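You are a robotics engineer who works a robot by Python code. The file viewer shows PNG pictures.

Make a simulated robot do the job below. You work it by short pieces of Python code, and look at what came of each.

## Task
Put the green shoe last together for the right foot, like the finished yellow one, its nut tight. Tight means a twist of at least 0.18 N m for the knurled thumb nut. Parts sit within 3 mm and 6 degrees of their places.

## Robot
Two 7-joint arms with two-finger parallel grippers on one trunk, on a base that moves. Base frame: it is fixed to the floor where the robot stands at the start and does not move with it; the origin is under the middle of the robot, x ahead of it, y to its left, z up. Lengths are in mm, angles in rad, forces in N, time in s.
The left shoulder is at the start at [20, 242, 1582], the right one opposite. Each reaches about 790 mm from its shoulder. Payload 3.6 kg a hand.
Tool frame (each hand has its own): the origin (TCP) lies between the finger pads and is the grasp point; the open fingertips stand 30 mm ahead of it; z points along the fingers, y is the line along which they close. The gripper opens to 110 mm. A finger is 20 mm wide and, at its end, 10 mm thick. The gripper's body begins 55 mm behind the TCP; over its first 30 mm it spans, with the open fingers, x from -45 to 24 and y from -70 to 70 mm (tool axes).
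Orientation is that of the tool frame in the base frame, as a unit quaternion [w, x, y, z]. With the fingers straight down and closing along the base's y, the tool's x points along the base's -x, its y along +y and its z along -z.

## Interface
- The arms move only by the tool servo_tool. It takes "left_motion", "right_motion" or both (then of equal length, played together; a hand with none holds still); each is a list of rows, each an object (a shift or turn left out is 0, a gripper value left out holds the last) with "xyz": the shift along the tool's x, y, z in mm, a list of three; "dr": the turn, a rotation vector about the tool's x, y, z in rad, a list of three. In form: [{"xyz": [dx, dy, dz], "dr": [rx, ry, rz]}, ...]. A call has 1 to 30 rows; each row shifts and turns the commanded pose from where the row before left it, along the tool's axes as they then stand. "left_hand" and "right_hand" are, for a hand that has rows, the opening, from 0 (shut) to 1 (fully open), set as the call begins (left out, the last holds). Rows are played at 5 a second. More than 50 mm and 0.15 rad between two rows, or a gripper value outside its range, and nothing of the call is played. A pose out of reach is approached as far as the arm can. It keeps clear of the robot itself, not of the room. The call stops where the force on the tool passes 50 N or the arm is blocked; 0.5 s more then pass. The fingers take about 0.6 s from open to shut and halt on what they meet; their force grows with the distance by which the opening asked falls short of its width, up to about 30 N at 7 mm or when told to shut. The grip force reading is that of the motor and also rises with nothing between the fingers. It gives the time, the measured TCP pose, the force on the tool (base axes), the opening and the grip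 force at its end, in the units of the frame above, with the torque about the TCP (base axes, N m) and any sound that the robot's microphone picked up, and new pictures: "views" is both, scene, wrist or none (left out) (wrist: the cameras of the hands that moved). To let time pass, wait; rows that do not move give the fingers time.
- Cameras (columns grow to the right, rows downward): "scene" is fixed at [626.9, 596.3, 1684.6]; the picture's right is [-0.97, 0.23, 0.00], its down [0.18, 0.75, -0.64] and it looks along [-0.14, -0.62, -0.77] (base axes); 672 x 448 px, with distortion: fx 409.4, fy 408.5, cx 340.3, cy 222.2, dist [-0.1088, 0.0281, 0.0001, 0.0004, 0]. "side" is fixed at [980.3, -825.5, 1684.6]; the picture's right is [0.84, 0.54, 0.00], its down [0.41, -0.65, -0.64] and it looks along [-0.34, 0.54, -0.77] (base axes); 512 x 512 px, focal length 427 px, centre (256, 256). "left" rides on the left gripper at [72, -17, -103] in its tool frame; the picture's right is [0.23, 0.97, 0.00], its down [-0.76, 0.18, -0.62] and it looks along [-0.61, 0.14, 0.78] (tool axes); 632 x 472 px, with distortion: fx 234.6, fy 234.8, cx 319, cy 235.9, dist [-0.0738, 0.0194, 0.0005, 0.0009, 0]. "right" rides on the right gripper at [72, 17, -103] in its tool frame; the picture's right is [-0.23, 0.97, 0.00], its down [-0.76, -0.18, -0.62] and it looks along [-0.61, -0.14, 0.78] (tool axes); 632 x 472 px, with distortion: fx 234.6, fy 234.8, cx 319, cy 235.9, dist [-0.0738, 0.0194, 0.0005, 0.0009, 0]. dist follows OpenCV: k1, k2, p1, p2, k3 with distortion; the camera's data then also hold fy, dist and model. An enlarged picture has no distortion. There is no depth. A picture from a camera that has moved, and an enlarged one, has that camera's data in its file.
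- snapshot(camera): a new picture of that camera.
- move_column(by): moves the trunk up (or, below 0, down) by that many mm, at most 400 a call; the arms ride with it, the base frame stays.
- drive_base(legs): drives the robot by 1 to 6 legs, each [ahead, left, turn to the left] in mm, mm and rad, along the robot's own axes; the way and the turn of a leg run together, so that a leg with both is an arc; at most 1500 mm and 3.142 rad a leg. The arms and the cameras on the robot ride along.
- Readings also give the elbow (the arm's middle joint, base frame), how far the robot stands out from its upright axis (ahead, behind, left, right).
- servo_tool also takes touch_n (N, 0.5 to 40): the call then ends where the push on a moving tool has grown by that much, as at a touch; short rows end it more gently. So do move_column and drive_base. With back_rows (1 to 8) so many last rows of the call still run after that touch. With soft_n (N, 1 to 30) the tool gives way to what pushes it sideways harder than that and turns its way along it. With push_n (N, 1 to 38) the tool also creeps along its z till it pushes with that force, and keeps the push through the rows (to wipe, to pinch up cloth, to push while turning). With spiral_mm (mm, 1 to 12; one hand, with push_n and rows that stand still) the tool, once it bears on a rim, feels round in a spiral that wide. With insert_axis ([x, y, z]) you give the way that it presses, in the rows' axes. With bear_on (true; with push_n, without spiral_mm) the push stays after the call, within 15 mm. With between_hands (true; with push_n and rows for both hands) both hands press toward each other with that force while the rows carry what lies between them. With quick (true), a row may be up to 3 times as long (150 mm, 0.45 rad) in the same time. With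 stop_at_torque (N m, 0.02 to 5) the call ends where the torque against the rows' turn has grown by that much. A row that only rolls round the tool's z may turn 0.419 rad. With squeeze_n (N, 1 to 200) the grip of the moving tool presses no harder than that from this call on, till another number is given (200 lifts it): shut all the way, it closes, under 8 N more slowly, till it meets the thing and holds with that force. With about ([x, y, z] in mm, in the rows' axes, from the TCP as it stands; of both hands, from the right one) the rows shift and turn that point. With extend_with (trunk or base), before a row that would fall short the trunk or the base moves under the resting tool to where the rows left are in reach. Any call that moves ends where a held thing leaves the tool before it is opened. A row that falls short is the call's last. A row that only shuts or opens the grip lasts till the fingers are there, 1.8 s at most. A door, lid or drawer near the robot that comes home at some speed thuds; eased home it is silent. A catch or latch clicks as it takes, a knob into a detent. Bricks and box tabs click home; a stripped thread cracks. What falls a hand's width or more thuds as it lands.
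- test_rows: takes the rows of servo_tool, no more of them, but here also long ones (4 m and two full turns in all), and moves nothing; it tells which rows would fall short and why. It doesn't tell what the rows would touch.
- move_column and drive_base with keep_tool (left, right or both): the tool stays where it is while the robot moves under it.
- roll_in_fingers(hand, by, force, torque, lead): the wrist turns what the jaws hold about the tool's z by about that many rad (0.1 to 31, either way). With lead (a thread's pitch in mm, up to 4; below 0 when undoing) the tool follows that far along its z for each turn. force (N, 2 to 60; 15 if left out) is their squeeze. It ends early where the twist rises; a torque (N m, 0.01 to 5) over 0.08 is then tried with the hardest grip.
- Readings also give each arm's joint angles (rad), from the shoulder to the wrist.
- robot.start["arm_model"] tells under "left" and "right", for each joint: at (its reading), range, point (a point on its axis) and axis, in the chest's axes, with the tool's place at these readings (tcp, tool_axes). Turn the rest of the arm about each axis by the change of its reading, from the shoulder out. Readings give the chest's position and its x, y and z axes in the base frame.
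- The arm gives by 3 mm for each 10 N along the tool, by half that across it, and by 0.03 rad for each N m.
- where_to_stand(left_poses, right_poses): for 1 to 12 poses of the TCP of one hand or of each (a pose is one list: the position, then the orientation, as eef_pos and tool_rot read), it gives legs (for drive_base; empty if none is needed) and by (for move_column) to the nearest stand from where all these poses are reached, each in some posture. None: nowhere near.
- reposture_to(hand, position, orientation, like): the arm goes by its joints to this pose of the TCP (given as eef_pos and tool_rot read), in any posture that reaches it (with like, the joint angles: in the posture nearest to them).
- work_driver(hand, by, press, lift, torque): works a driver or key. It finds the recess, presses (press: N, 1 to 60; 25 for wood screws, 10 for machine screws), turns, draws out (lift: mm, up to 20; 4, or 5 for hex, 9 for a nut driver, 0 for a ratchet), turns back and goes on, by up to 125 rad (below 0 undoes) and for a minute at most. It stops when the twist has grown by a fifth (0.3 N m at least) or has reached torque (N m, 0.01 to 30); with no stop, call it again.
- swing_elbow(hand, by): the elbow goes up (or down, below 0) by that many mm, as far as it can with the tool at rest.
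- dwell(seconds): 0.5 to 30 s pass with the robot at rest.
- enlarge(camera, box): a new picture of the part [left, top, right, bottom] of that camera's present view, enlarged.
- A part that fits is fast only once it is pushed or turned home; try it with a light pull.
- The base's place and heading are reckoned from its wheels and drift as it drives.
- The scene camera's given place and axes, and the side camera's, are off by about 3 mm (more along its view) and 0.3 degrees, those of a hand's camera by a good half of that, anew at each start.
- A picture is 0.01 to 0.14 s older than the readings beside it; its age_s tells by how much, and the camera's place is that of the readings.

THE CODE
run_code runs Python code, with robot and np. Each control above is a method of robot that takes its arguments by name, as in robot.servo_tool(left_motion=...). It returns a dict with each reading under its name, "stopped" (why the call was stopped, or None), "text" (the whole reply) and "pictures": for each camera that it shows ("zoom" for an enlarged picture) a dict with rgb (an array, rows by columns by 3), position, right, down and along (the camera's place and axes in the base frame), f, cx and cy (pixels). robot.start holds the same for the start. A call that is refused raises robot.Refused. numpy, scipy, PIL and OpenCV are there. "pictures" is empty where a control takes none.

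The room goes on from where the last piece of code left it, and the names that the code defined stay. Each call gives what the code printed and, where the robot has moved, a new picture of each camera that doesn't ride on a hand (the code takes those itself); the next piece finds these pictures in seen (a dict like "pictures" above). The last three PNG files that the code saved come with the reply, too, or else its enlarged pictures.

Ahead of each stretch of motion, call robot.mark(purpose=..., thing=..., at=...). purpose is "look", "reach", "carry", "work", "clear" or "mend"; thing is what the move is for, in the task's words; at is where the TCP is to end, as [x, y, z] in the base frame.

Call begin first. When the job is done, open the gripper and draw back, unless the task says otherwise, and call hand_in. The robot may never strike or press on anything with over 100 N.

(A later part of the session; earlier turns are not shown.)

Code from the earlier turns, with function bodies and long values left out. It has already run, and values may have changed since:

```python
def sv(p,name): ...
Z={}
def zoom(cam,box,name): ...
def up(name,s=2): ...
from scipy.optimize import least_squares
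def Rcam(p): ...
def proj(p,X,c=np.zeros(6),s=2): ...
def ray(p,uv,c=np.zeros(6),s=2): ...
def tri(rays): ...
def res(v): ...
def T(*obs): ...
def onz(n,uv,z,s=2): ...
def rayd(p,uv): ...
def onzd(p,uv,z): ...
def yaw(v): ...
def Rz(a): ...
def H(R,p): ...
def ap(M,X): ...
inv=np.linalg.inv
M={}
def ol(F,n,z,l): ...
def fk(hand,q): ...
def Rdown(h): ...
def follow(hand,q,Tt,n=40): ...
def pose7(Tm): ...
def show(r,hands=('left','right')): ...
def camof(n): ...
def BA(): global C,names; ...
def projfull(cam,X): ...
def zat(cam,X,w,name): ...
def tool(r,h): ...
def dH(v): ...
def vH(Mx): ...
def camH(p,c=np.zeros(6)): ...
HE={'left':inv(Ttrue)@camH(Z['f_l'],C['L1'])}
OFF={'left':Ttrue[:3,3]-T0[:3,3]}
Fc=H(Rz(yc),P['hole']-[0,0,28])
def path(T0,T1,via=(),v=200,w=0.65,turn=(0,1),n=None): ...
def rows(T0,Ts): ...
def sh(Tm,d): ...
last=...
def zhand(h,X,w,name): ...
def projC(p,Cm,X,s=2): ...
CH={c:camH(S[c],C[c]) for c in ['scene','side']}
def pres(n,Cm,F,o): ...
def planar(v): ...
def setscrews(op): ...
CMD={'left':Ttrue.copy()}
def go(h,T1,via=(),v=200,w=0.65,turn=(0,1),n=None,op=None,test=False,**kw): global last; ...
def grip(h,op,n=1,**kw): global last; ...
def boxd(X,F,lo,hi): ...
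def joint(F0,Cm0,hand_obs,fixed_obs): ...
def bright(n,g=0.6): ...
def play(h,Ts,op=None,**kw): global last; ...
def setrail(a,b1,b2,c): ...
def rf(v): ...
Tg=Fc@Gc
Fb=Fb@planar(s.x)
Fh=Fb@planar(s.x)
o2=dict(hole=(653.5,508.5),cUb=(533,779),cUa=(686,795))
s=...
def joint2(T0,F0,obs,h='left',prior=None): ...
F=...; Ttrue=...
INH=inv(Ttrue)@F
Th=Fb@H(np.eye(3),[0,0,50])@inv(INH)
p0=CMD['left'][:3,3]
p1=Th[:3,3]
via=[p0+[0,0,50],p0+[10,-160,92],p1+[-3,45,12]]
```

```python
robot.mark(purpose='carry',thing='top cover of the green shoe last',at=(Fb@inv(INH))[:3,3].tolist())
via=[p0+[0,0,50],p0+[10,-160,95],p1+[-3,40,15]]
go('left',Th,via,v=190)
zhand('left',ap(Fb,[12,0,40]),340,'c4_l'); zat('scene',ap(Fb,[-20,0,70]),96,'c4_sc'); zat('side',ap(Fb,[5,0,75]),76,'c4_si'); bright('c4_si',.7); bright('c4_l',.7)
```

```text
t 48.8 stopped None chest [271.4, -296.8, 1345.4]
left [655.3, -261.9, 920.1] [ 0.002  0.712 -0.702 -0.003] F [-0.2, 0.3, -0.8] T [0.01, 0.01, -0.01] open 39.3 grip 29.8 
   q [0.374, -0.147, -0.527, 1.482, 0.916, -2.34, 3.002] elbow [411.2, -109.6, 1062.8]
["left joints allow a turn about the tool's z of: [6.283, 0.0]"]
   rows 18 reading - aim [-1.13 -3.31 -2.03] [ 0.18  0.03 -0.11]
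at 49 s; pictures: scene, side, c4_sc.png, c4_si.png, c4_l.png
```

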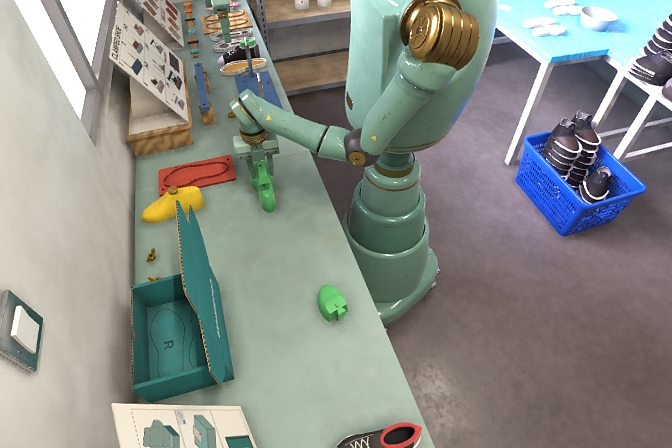

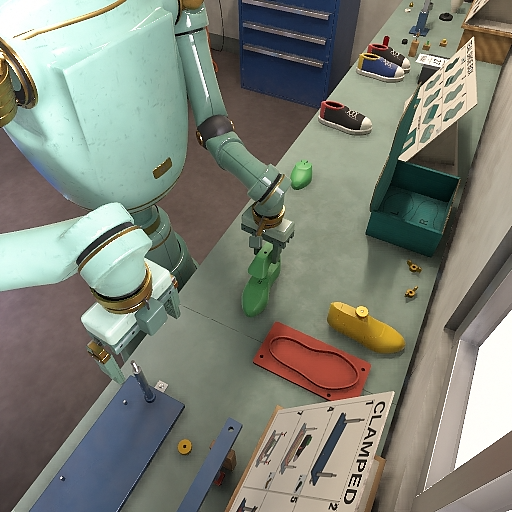

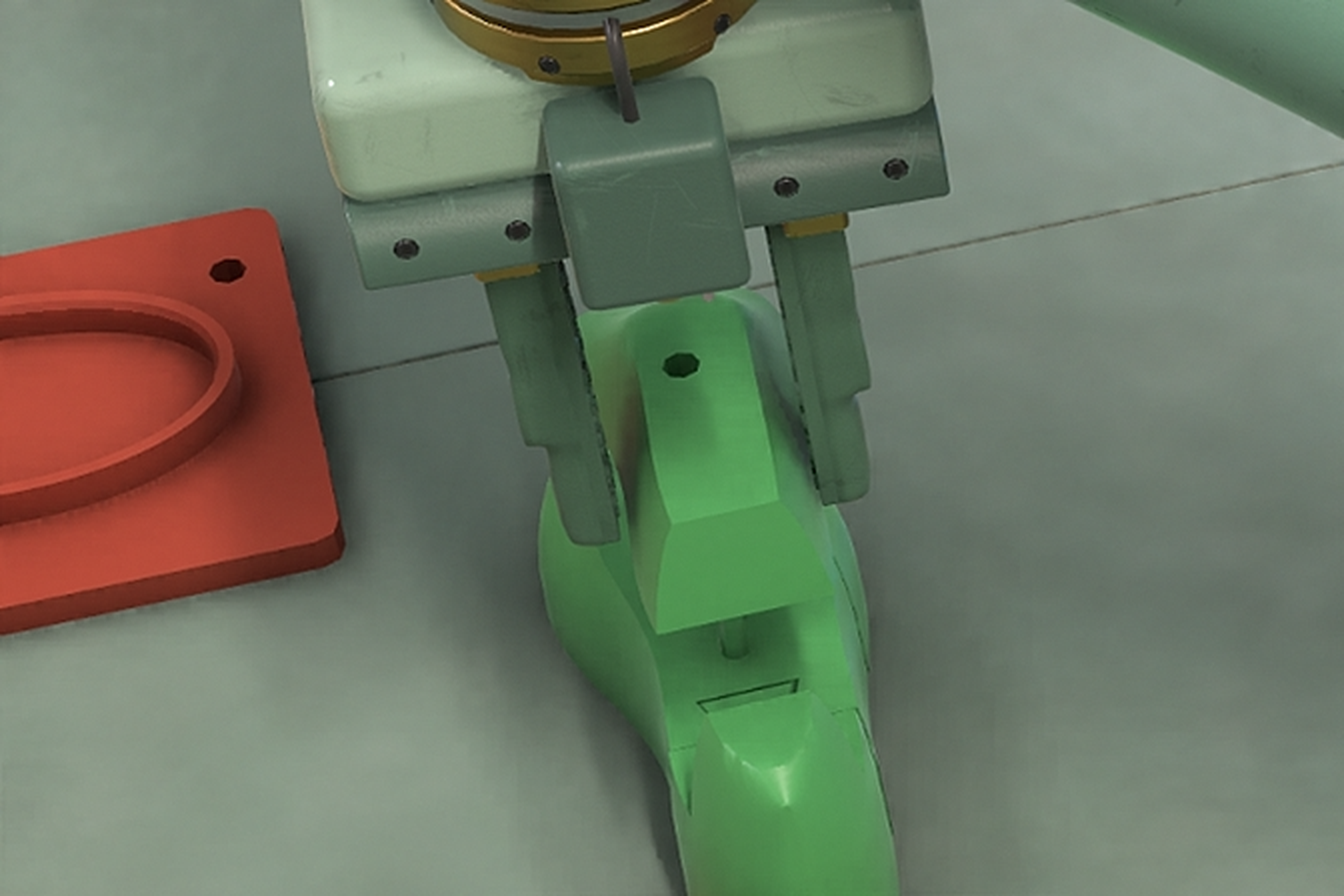

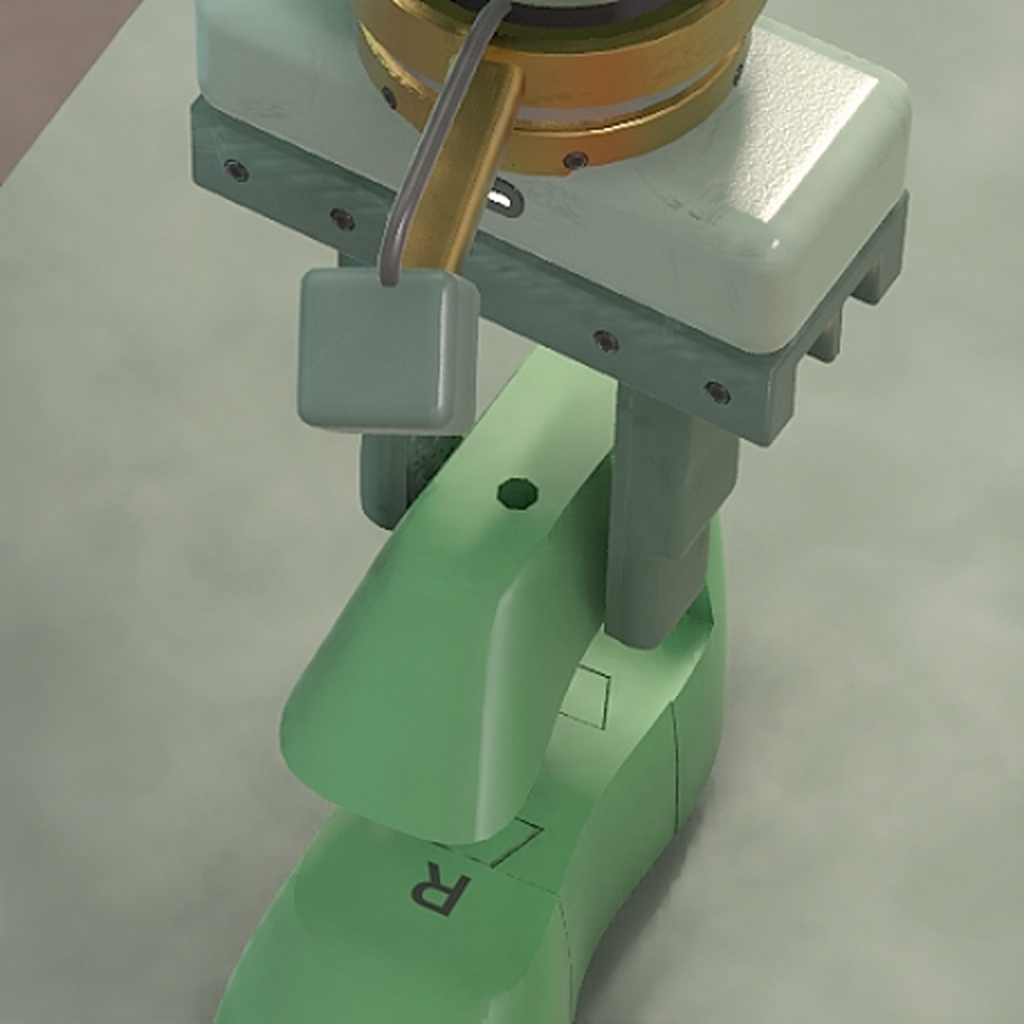

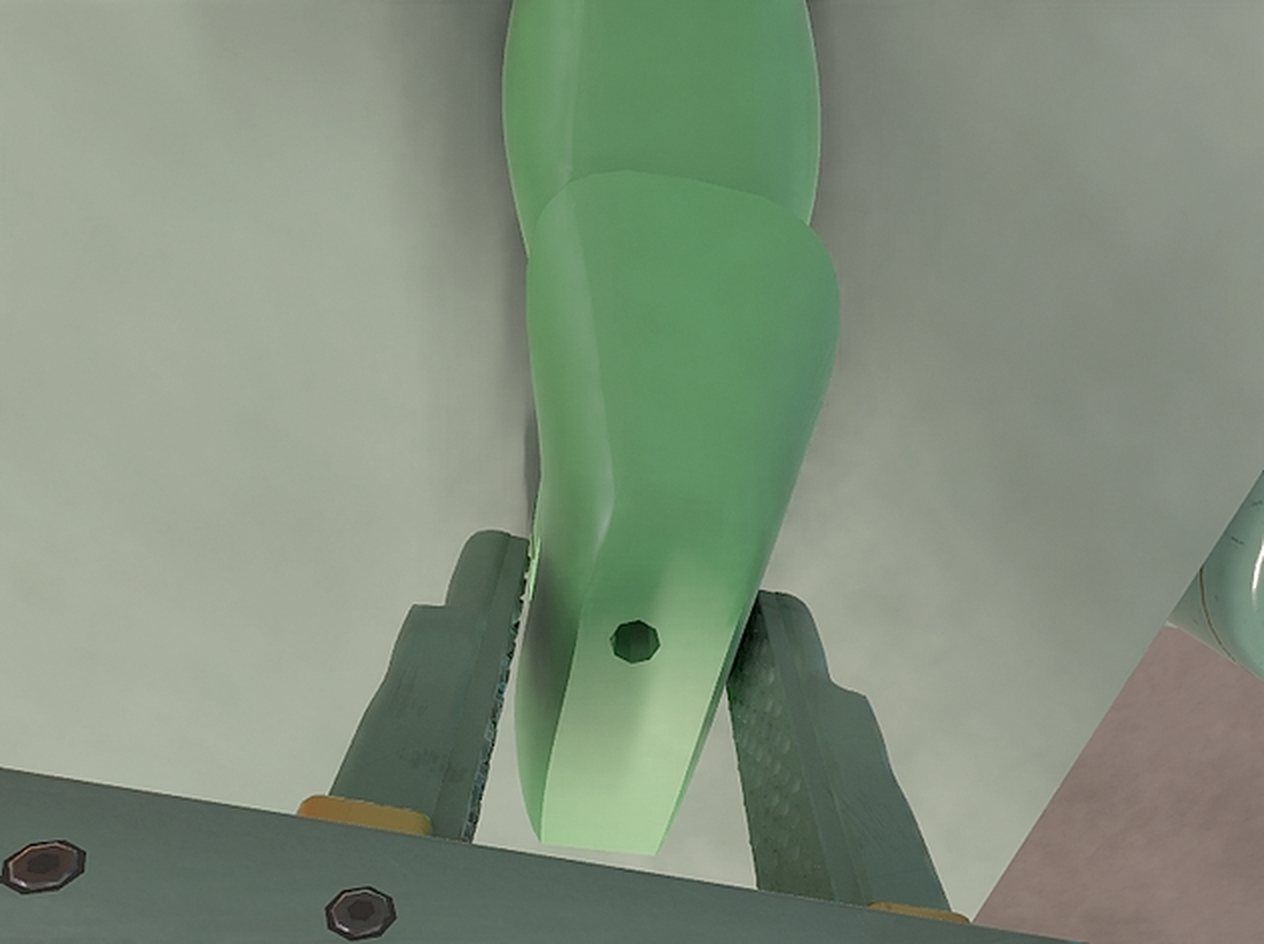

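```python
print('block check',pres('c4_sc',CH['scene'],Fb,dict(Ipb=(696,702),Ipa=(799,679))),pres('c4_si',CH['side'],Fb,dict(Ipb=(606,730),Inb=(545,829),Tpb=(673,701))))
Ttrue,F=joint2(Th,Th@INH,[('c4_l','left','part',dict(hole=(635,641),cUb=(541,843),cUa=(656,856))),
 ('c4_sc','scene','part',dict(hole=(681.5,364.5),cUb=(672,523),cUa=(778,500),cBb=(657,635),cBa=(833,595))),('c4_sc','scene','tool',dict(rb0=(406,248),rb1=(517,230),rb2=(786,186),rb3=(896,168))),
 ('c4_si','side','part',dict(hole=(517.5,493.5))),('c4_si','side','tool',dict(rf3=(236,171),rf2=(343,219),rf1=(607,341),rf0=(718,392)))])
print('cover in block',vH(inv(Fb)@F),'tool vs aim',vH(inv(CMD['left'])@Ttrue),'inhand change',vH(inv(INH)@inv(Ttrue)@F)); INH=inv(Ttrue)@F
```

```text
block check [0.72 0.8  0.69 0.12] [-1.39  0.85 -0.68 -0.   -1.98 -0.76]
res [ 0.7  0.1  0.   0.6 -1.8 -0.8 -0.3  0.6  0.4  0.   0.1  0.2 -0.8 -1.1  2.1 -0.4 -0.1 -0.3  0.3 -0.3  0.3  0.1 -0.5  0.4  0.5  0.2  1.  -0.3 -0.3
  0.4 -0.1 -0.1 -0.   0.1]
sd [0.28 0.22 0.17] [0.36 0.32 0.19]
cover in block [ 2.39 -0.75 49.9   0.34  0.31 -0.21] tool vs aim [ 2.33  0.68 -0.03  0.28 -0.06  0.06] inhand change [ 0.14 -0.03 -0.13  0.05  0.27 -0.15]
at 49 s; pictures: none, as the robot has not moved
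```

```python
Ftar=Fb@dH(np.r_[0.5,0,45,np.radians([.1,.1,-.3])]); T1=Ftar@inv(F)@CMD['left']
Ts=path(CMD['left'],T1,n=2)+[sh(T1,[0,0,-z]) for z in [2,4,6,9,12,14.5]]
play('left',Ts,touch_n=4)
zhand('left',ap(Fb,[-5,0,50]),220,'c5_l'); zat('scene',ap(Fb,[-20,0,50]),84,'c5_sc'); zat('side',ap(Fb,[5,0,55]),76,'c5_si'); bright('c5_si',.7); bright('c5_l',.7)
```

```text
t 50.8 stopped None chest [271.3, -296.8, 1345.6]
left [655.8, -256.9, 899.1] [ 0.006  0.712 -0.702 -0.004] F [0.7, 0.0, 0.1] T [0.0, 0.0, 0.01] open 39.3 grip 30.0 
   q [0.37, -0.129, -0.531, 1.421, 0.86, -2.225, 2.927] elbow [412.2, -108.8, 1062.1]
["left joints allow a turn about the tool's z of: [6.283, 0.0]"]
   reading - aim [-1.35 -0.39 -3.59]
at 51 s; pictures: scene, side, c5_sc.png, c5_si.png, c5_l.png
```

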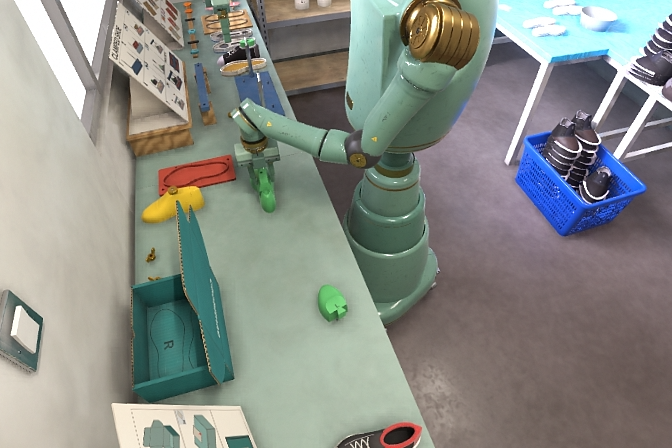

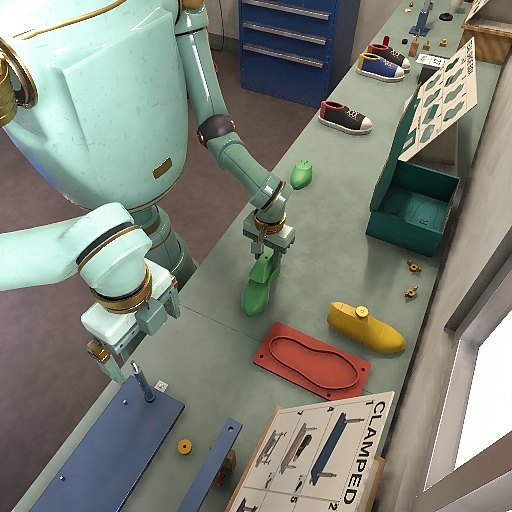

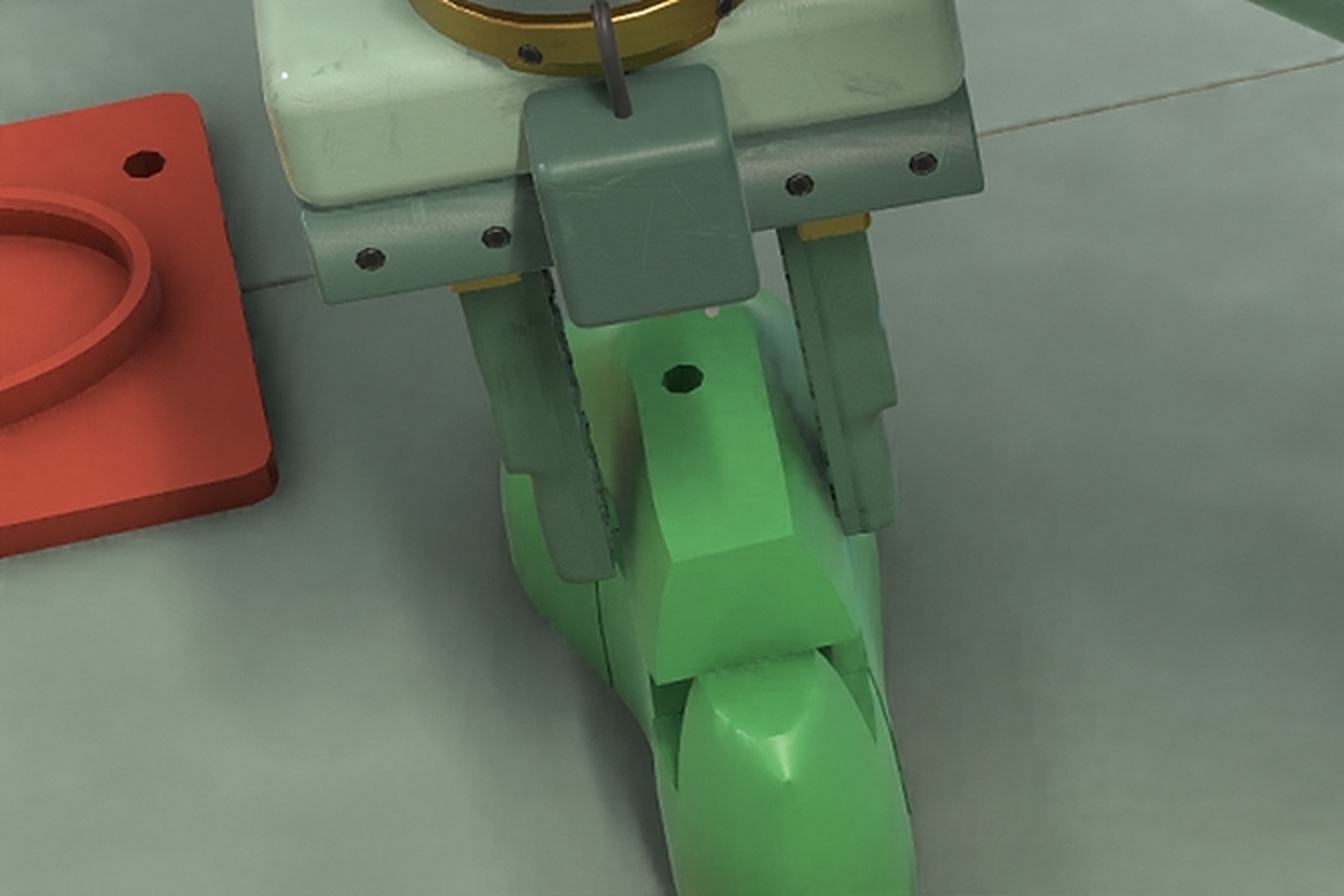

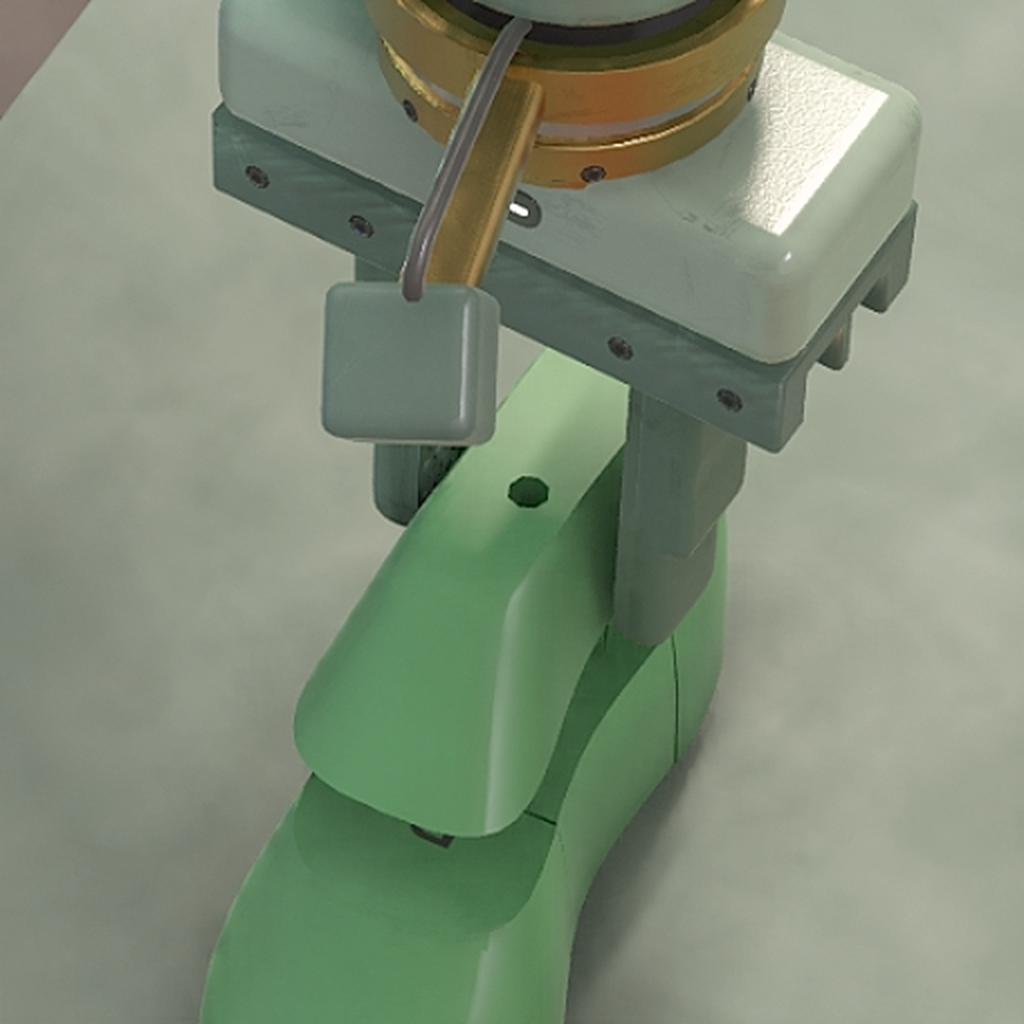

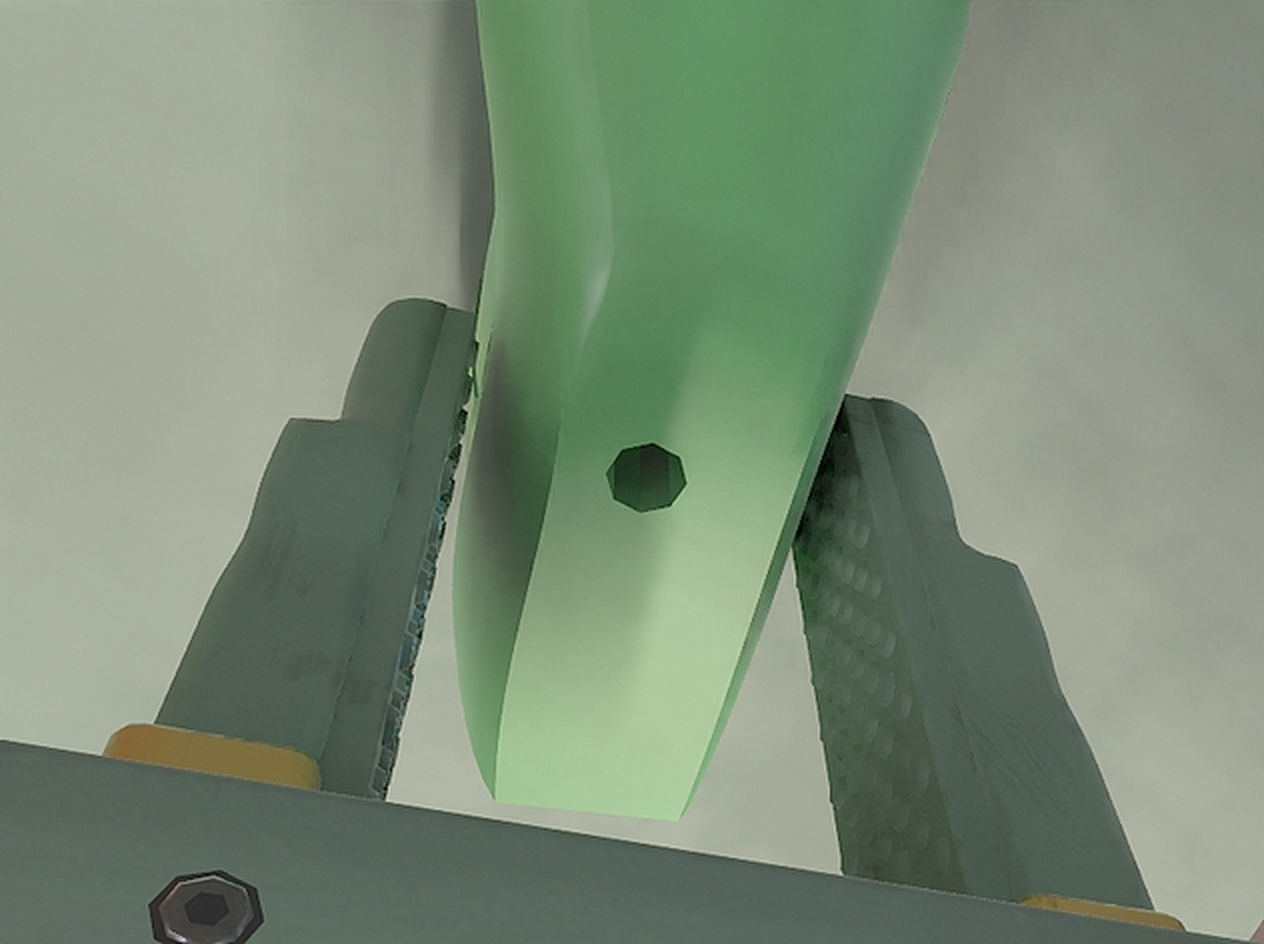

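```python
Ttrue,F=joint2(CMD['left'],CMD['left']@INH,[('c5_l','left','part',dict(hole=(646.5,478),cUb=(496,801),cUa=(681,821))),
 ('c5_sc','scene','part',dict(hole=(683,379),cUb=(672,562),cUa=(792,535),cBb=(656,686),cBa=(857,639))),('c5_sc','scene','tool',dict(rb0=(370,259),rb1=(496,237),rb2=(799,184),rb3=(923,163))),
 ('c5_si','side','part',dict(hole=(529,492))),('c5_si','side','tool',dict(rf3=(257,177),rf2=(361,226),rf1=(620,348),rf0=(730,400)))])
print('cover in block',vH(inv(Fb)@F),'tool vs aim',vH(inv(CMD['left'])@Ttrue),'inhand change',vH(inv(INH)@inv(Ttrue)@F))
print(ap(inv(Fb)@F,[M['cBa'],M['cBb']]),ap(inv(Fb)@Fh,[M['hUp'],M['hUn']]))
zat('scene',ap(Fb,[-45,0,20]),42,'c6_sc'); bright('c6_sc',.8)
print({k:projC(Z['c6_sc'],CH['scene'],ap(Fh,M[k])) for k in ['hUp','hUn','hK']})
```

```text
res [ 0.7 -0.3 -0.2  0.8 -3.7 -0.6 -0.5  0.3  1.3  0.1  0.6  0.2 -0.2 -1.   0.8 -0.4  0.1 -1.3 -0.3 -0.6  0.2  0.8 -0.4  0.8  0.6  0.1  0.6  0.2  0.4
  0.1  0.5  0.4 -0.7 -0.3]
sd [0.23 0.16 0.15] [0.28 0.24 0.16]
cover in block [-1.35 -0.2  28.12 -0.15  0.01 -0.22] tool vs aim [ 0.57  0.88  2.35  0.07 -0.07  0.03] inhand change [-0.06 -0.    0.01 -0.03 -0.12  0.05]
[[-46.12 -18.33  28.17]
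 [-45.98  17.77  28.08]] [[-44.71 -10.12  28.1 ]
 [-44.57  10.87  28.09]]
{'hUp': array([799.37, 395.19]), 'hUn': array([584.88, 443.69]), 'hK': array([751.36, 639.26])}
at 51 s; pictures: c6_sc.png
```

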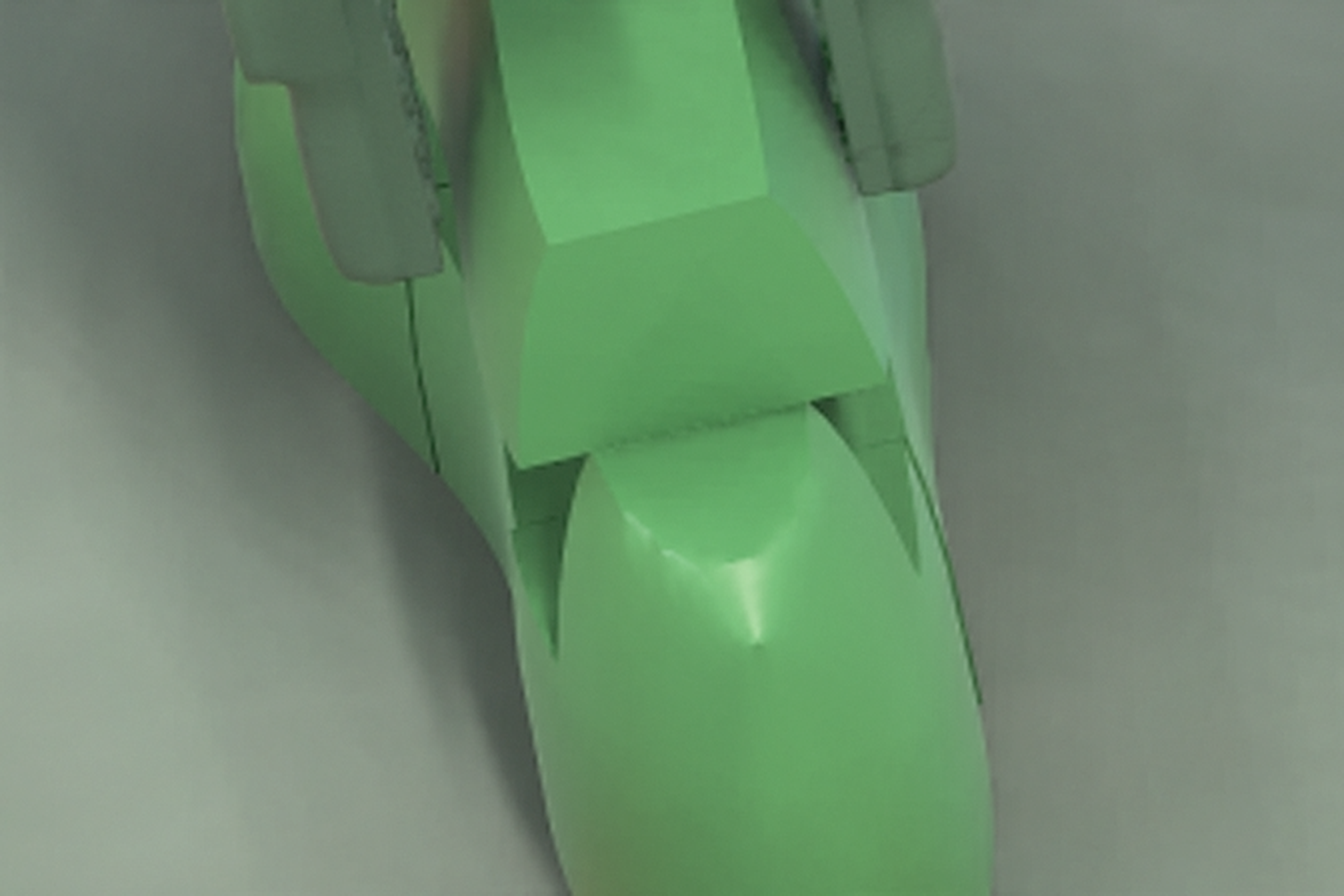

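```python
T0=CMD['left']; Ts=[sh(T0,Fb[:3,:3]@[x,0,-z]) for x,z in [(1.2,-0.2),(1.5,0.3),(1.6,1.5),(1.6,3.5),(1.5,7),(1.4,11),(1.3,15),(1.3,19),(1.3,23),(1.3,26),(1.3,27.8),(1.3,28.8)]]
robot.mark(purpose='work',thing='top cover of the green shoe last',at=Ts[-1][:3,3].tolist())
play('left',Ts,touch_n=4)
zhand('left',ap(Fb,[5,0,20]),300,'c7_l'); zat('scene',ap(Fb,[-20,0,20]),72,'c7_sc'); zat('side',ap(Fb,[5,0,25]),76,'c7_si'); bright('c7_si',.7); bright('c7_l',.7)
```

```text
t 52.6 stopped stopped in row 6 (left hand): the force on the tool changed by as much as was asked; the commanded pose now lies on the row's line, as far along as the tool got chest [271.1, -296.9, 1345.6]
left [655.7, -260.5, 895.1] [ 0.005  0.712 -0.702 -0.004] F [0.8, -0.3, 0.3] T [0.03, -0.02, -0.02] open 39.3 grip 30.0 
   q [0.372, -0.129, -0.538, 1.405, 0.848, -2.201, 2.916] elbow [412.2, -108.8, 1062.1]
["left joints allow a turn about the tool's z of: [6.283, 0.0]", "stopped in row 6 (left hand): the force on the tool changed by as much as was asked; the commanded pose now lies on the row's line, as far along as the tool got"]
   reading - aim [-1.57 -2.7  21.21]
at 53 s; pictures: scene, side, c7_sc.png, c7_si.png, c7_l.png
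```

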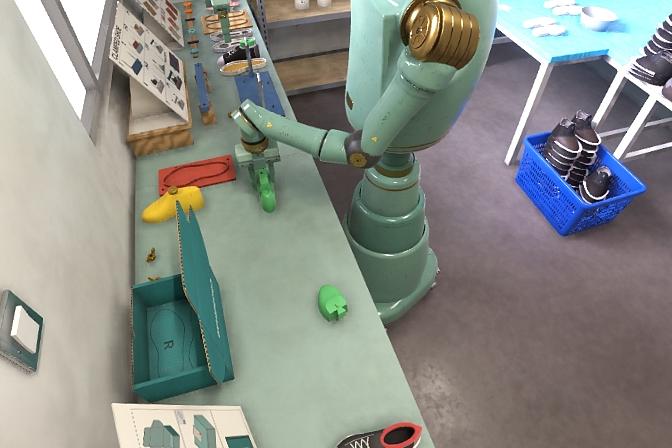

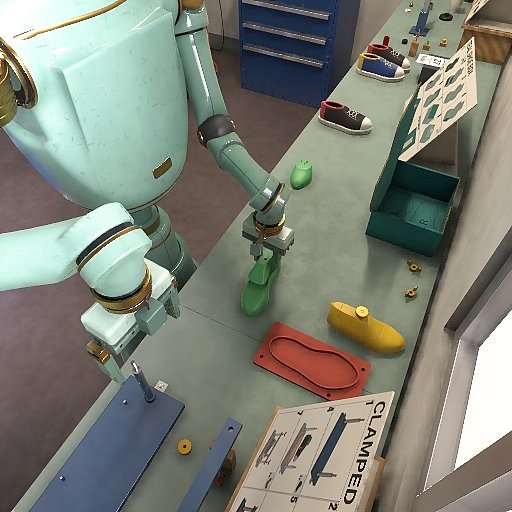

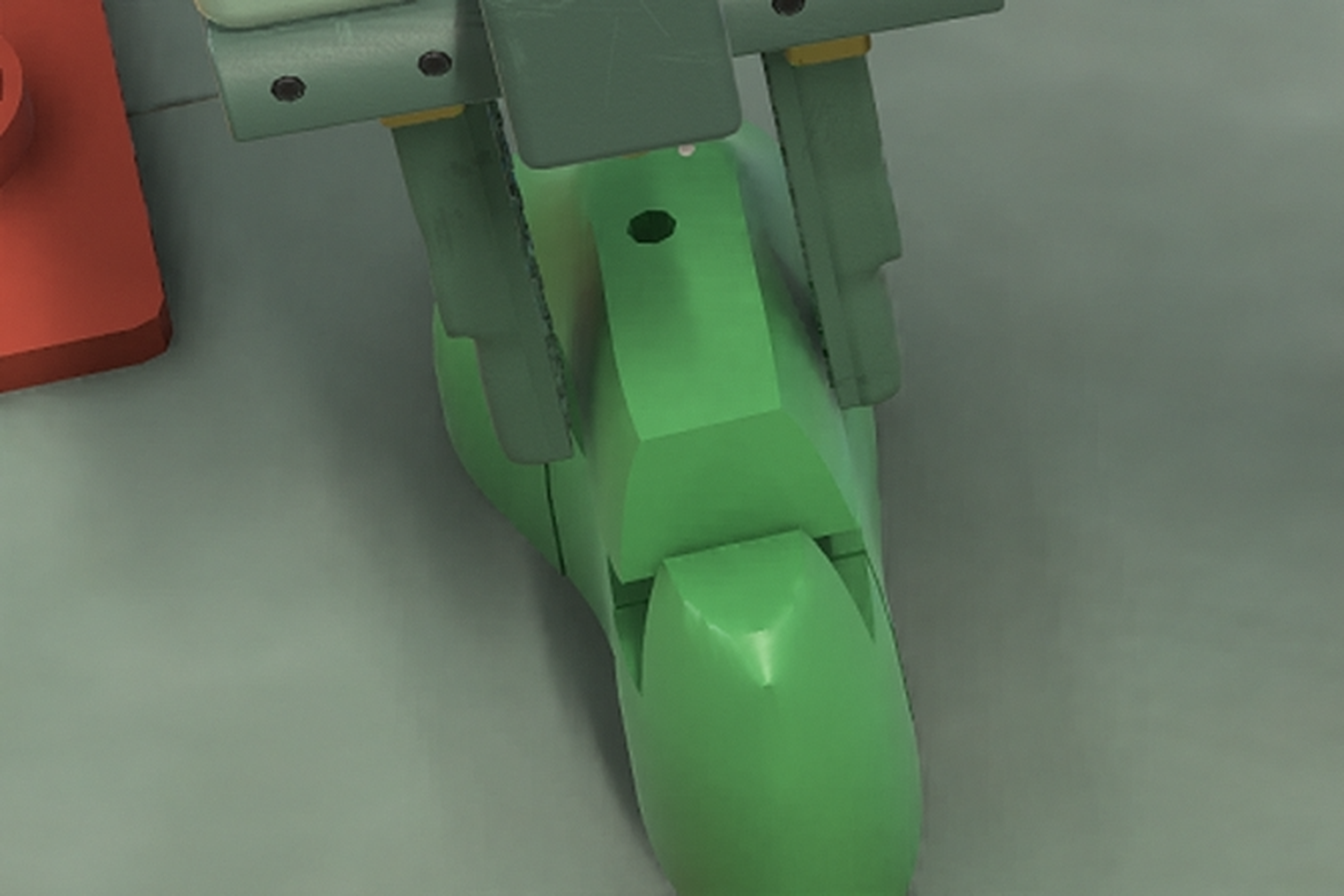

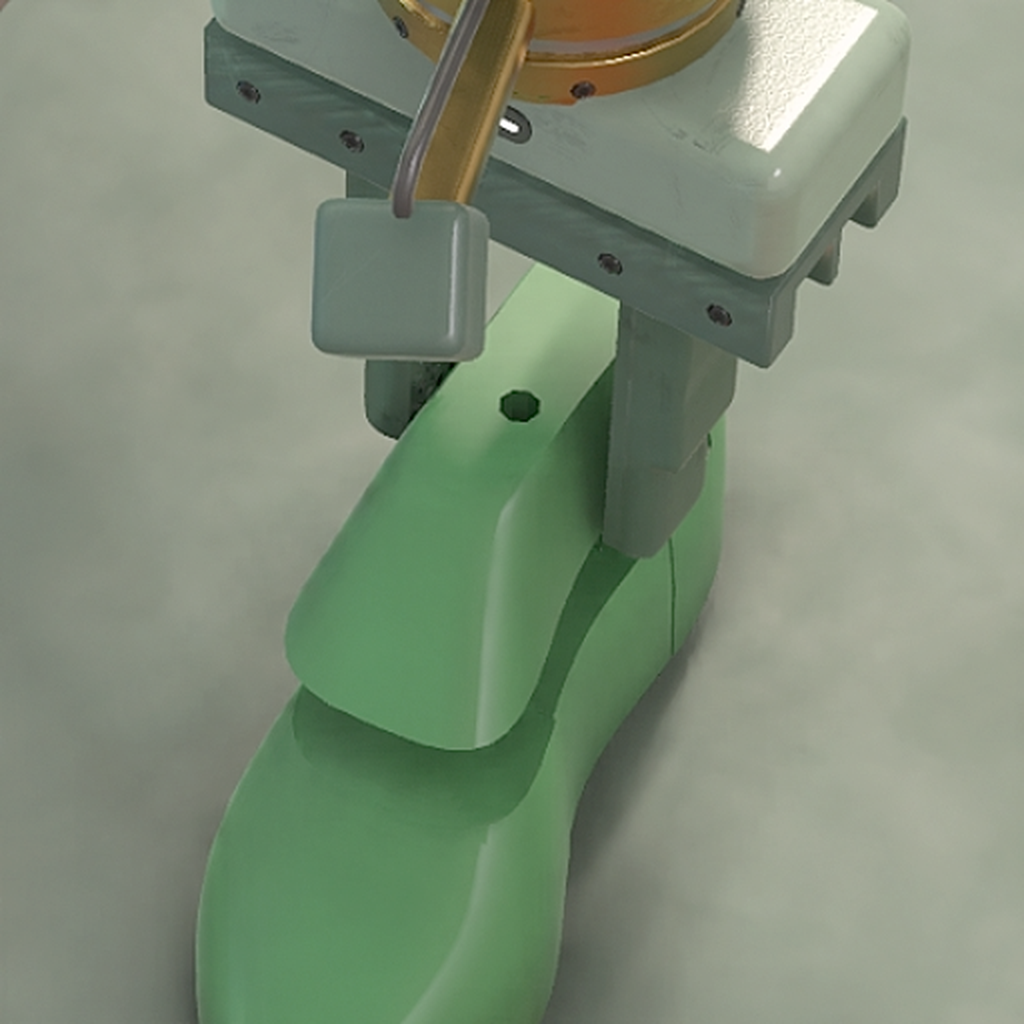

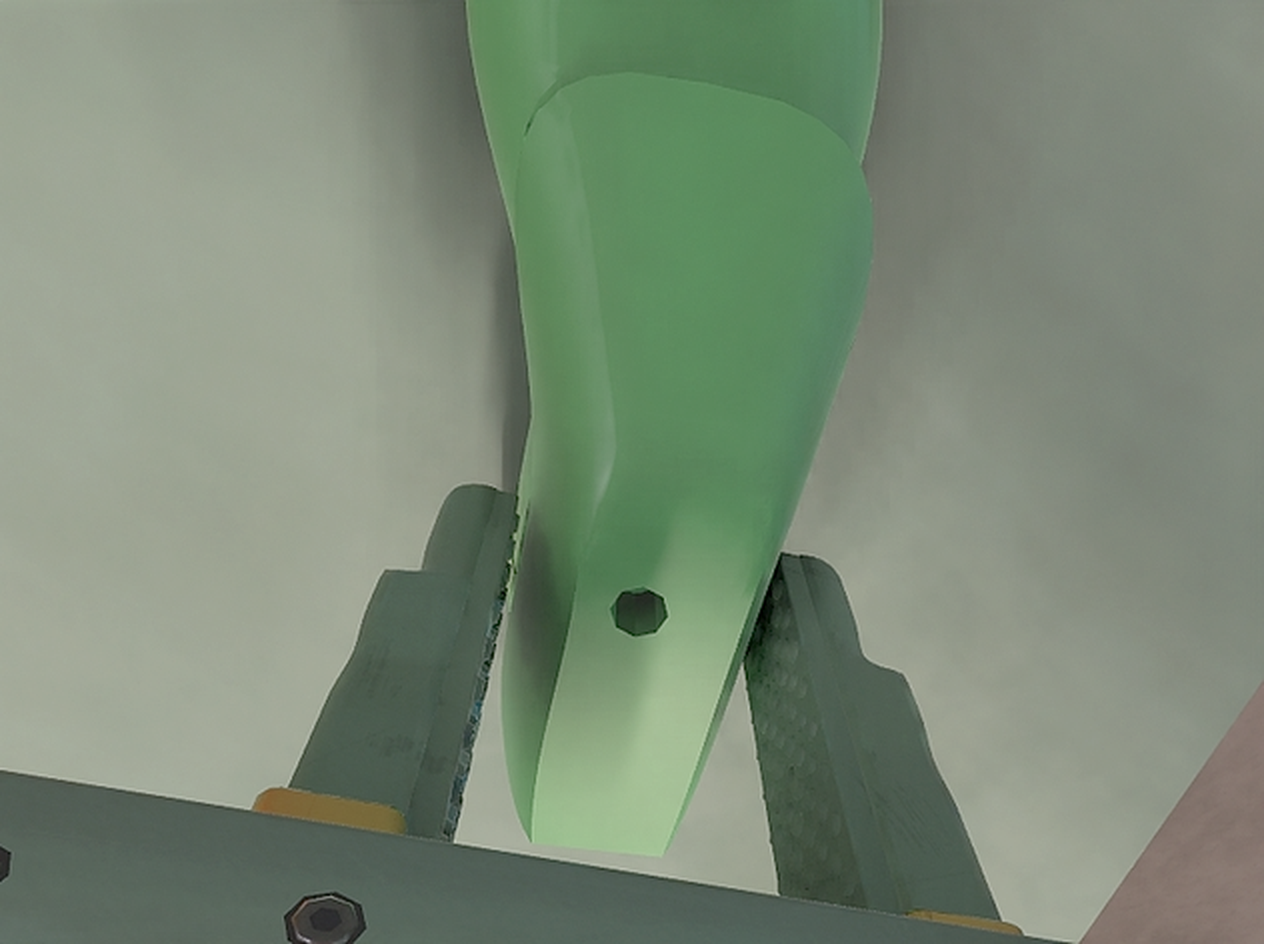

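```python
Ttrue,F=joint2(CMD['left'],CMD['left']@INH,[('c7_l','left','part',dict(hole=(639.5,612),cUb=(531,843),cUa=(664,858))),
 ('c7_sc','scene','part',dict(hole=(652,227),cUb=(640,441),cUa=(779,408),cBb=(622,584),cBa=(856,528))),('c7_sc','scene','tool',dict(rb0=(288,88),rb1=(434,63))),
 ('c7_si','side','part',dict(hole=(519.5,406))),('c7_si','side','tool',dict(rf3=(248,91),rf2=(351,140),rf1=(610,264),rf0=(719,315)))])
v=vH(inv(Fb)@F); print('cover in block',v,'inhand change',vH(inv(INH)@inv(Ttrue)@F))
assert np.abs(v[3:]).max()<1.2 and 20<v[2]<27
T0=CMD['left']; d=v[2]; Ts=[sh(T0,Fb[:3,:3]@[-0.2,0,-z]) for z in [1.5,4,8,12,16,d-4.5,d-2,d-0.3,d+0.8]]
play('left',Ts,touch_n=7)
zhand('left',ap(Fb,[5,0,20]),300,'c8_l'); zat('scene',ap(Fb,[-20,0,20]),72,'c8_sc'); zat('side',ap(Fb,[5,0,25]),76,'c8_si'); bright('c8_si',.7); bright('c8_l',.7)
```

```text
res [ 0.2 -0.2  0.7  0.5 -2.7 -0.3 -0.5 -0.   0.2 -0.3  0.   0.4 -0.2 -0.4  0.9  0.1 -0.2 -0.3  0.2  0.1  0.  -0.   0.8  0.3  1.   0.5 -0.3 -0.6 -0.9
  0. ]
sd [0.22 0.16 0.14] [0.25 0.25 0.16]
cover in block [ 0.8  -1.34 23.97 -0.78  0.06 -0.38] inhand change [-0.02 -0.29  0.13 -0.66  0.06  0.07]
t 53.7 stopped stopped in row 3 (left hand): the force on the tool changed by as much as was asked; the commanded pose now lies on the row's line, as far along as the tool got chest [271.1, -296.8, 1345.5]
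left [656.1, -260.7, 895.1] [ 0.006  0.712 -0.702 -0.003] F [0.1, 0.4, 1.1] T [-0.02, 0.0, 0.02] open 39.3 grip 30.3 
   q [0.372, -0.133, -0.536, 1.405, 0.845, -2.199, 2.913] elbow [412.2, -108.8, 1062.1]
["left joints allow a turn about the tool's z of: [6.283, 0.0]", "stopped in row 3 (left hand): the force on the tool changed by as much as was asked; the commanded pose now lies on the row's line, as far along as the tool got"]
   reading - aim [ 0.42 -0.4  24.77]
at 54 s; pictures: scene, side, c8_sc.png, c8_si.png, c8_l.png
```

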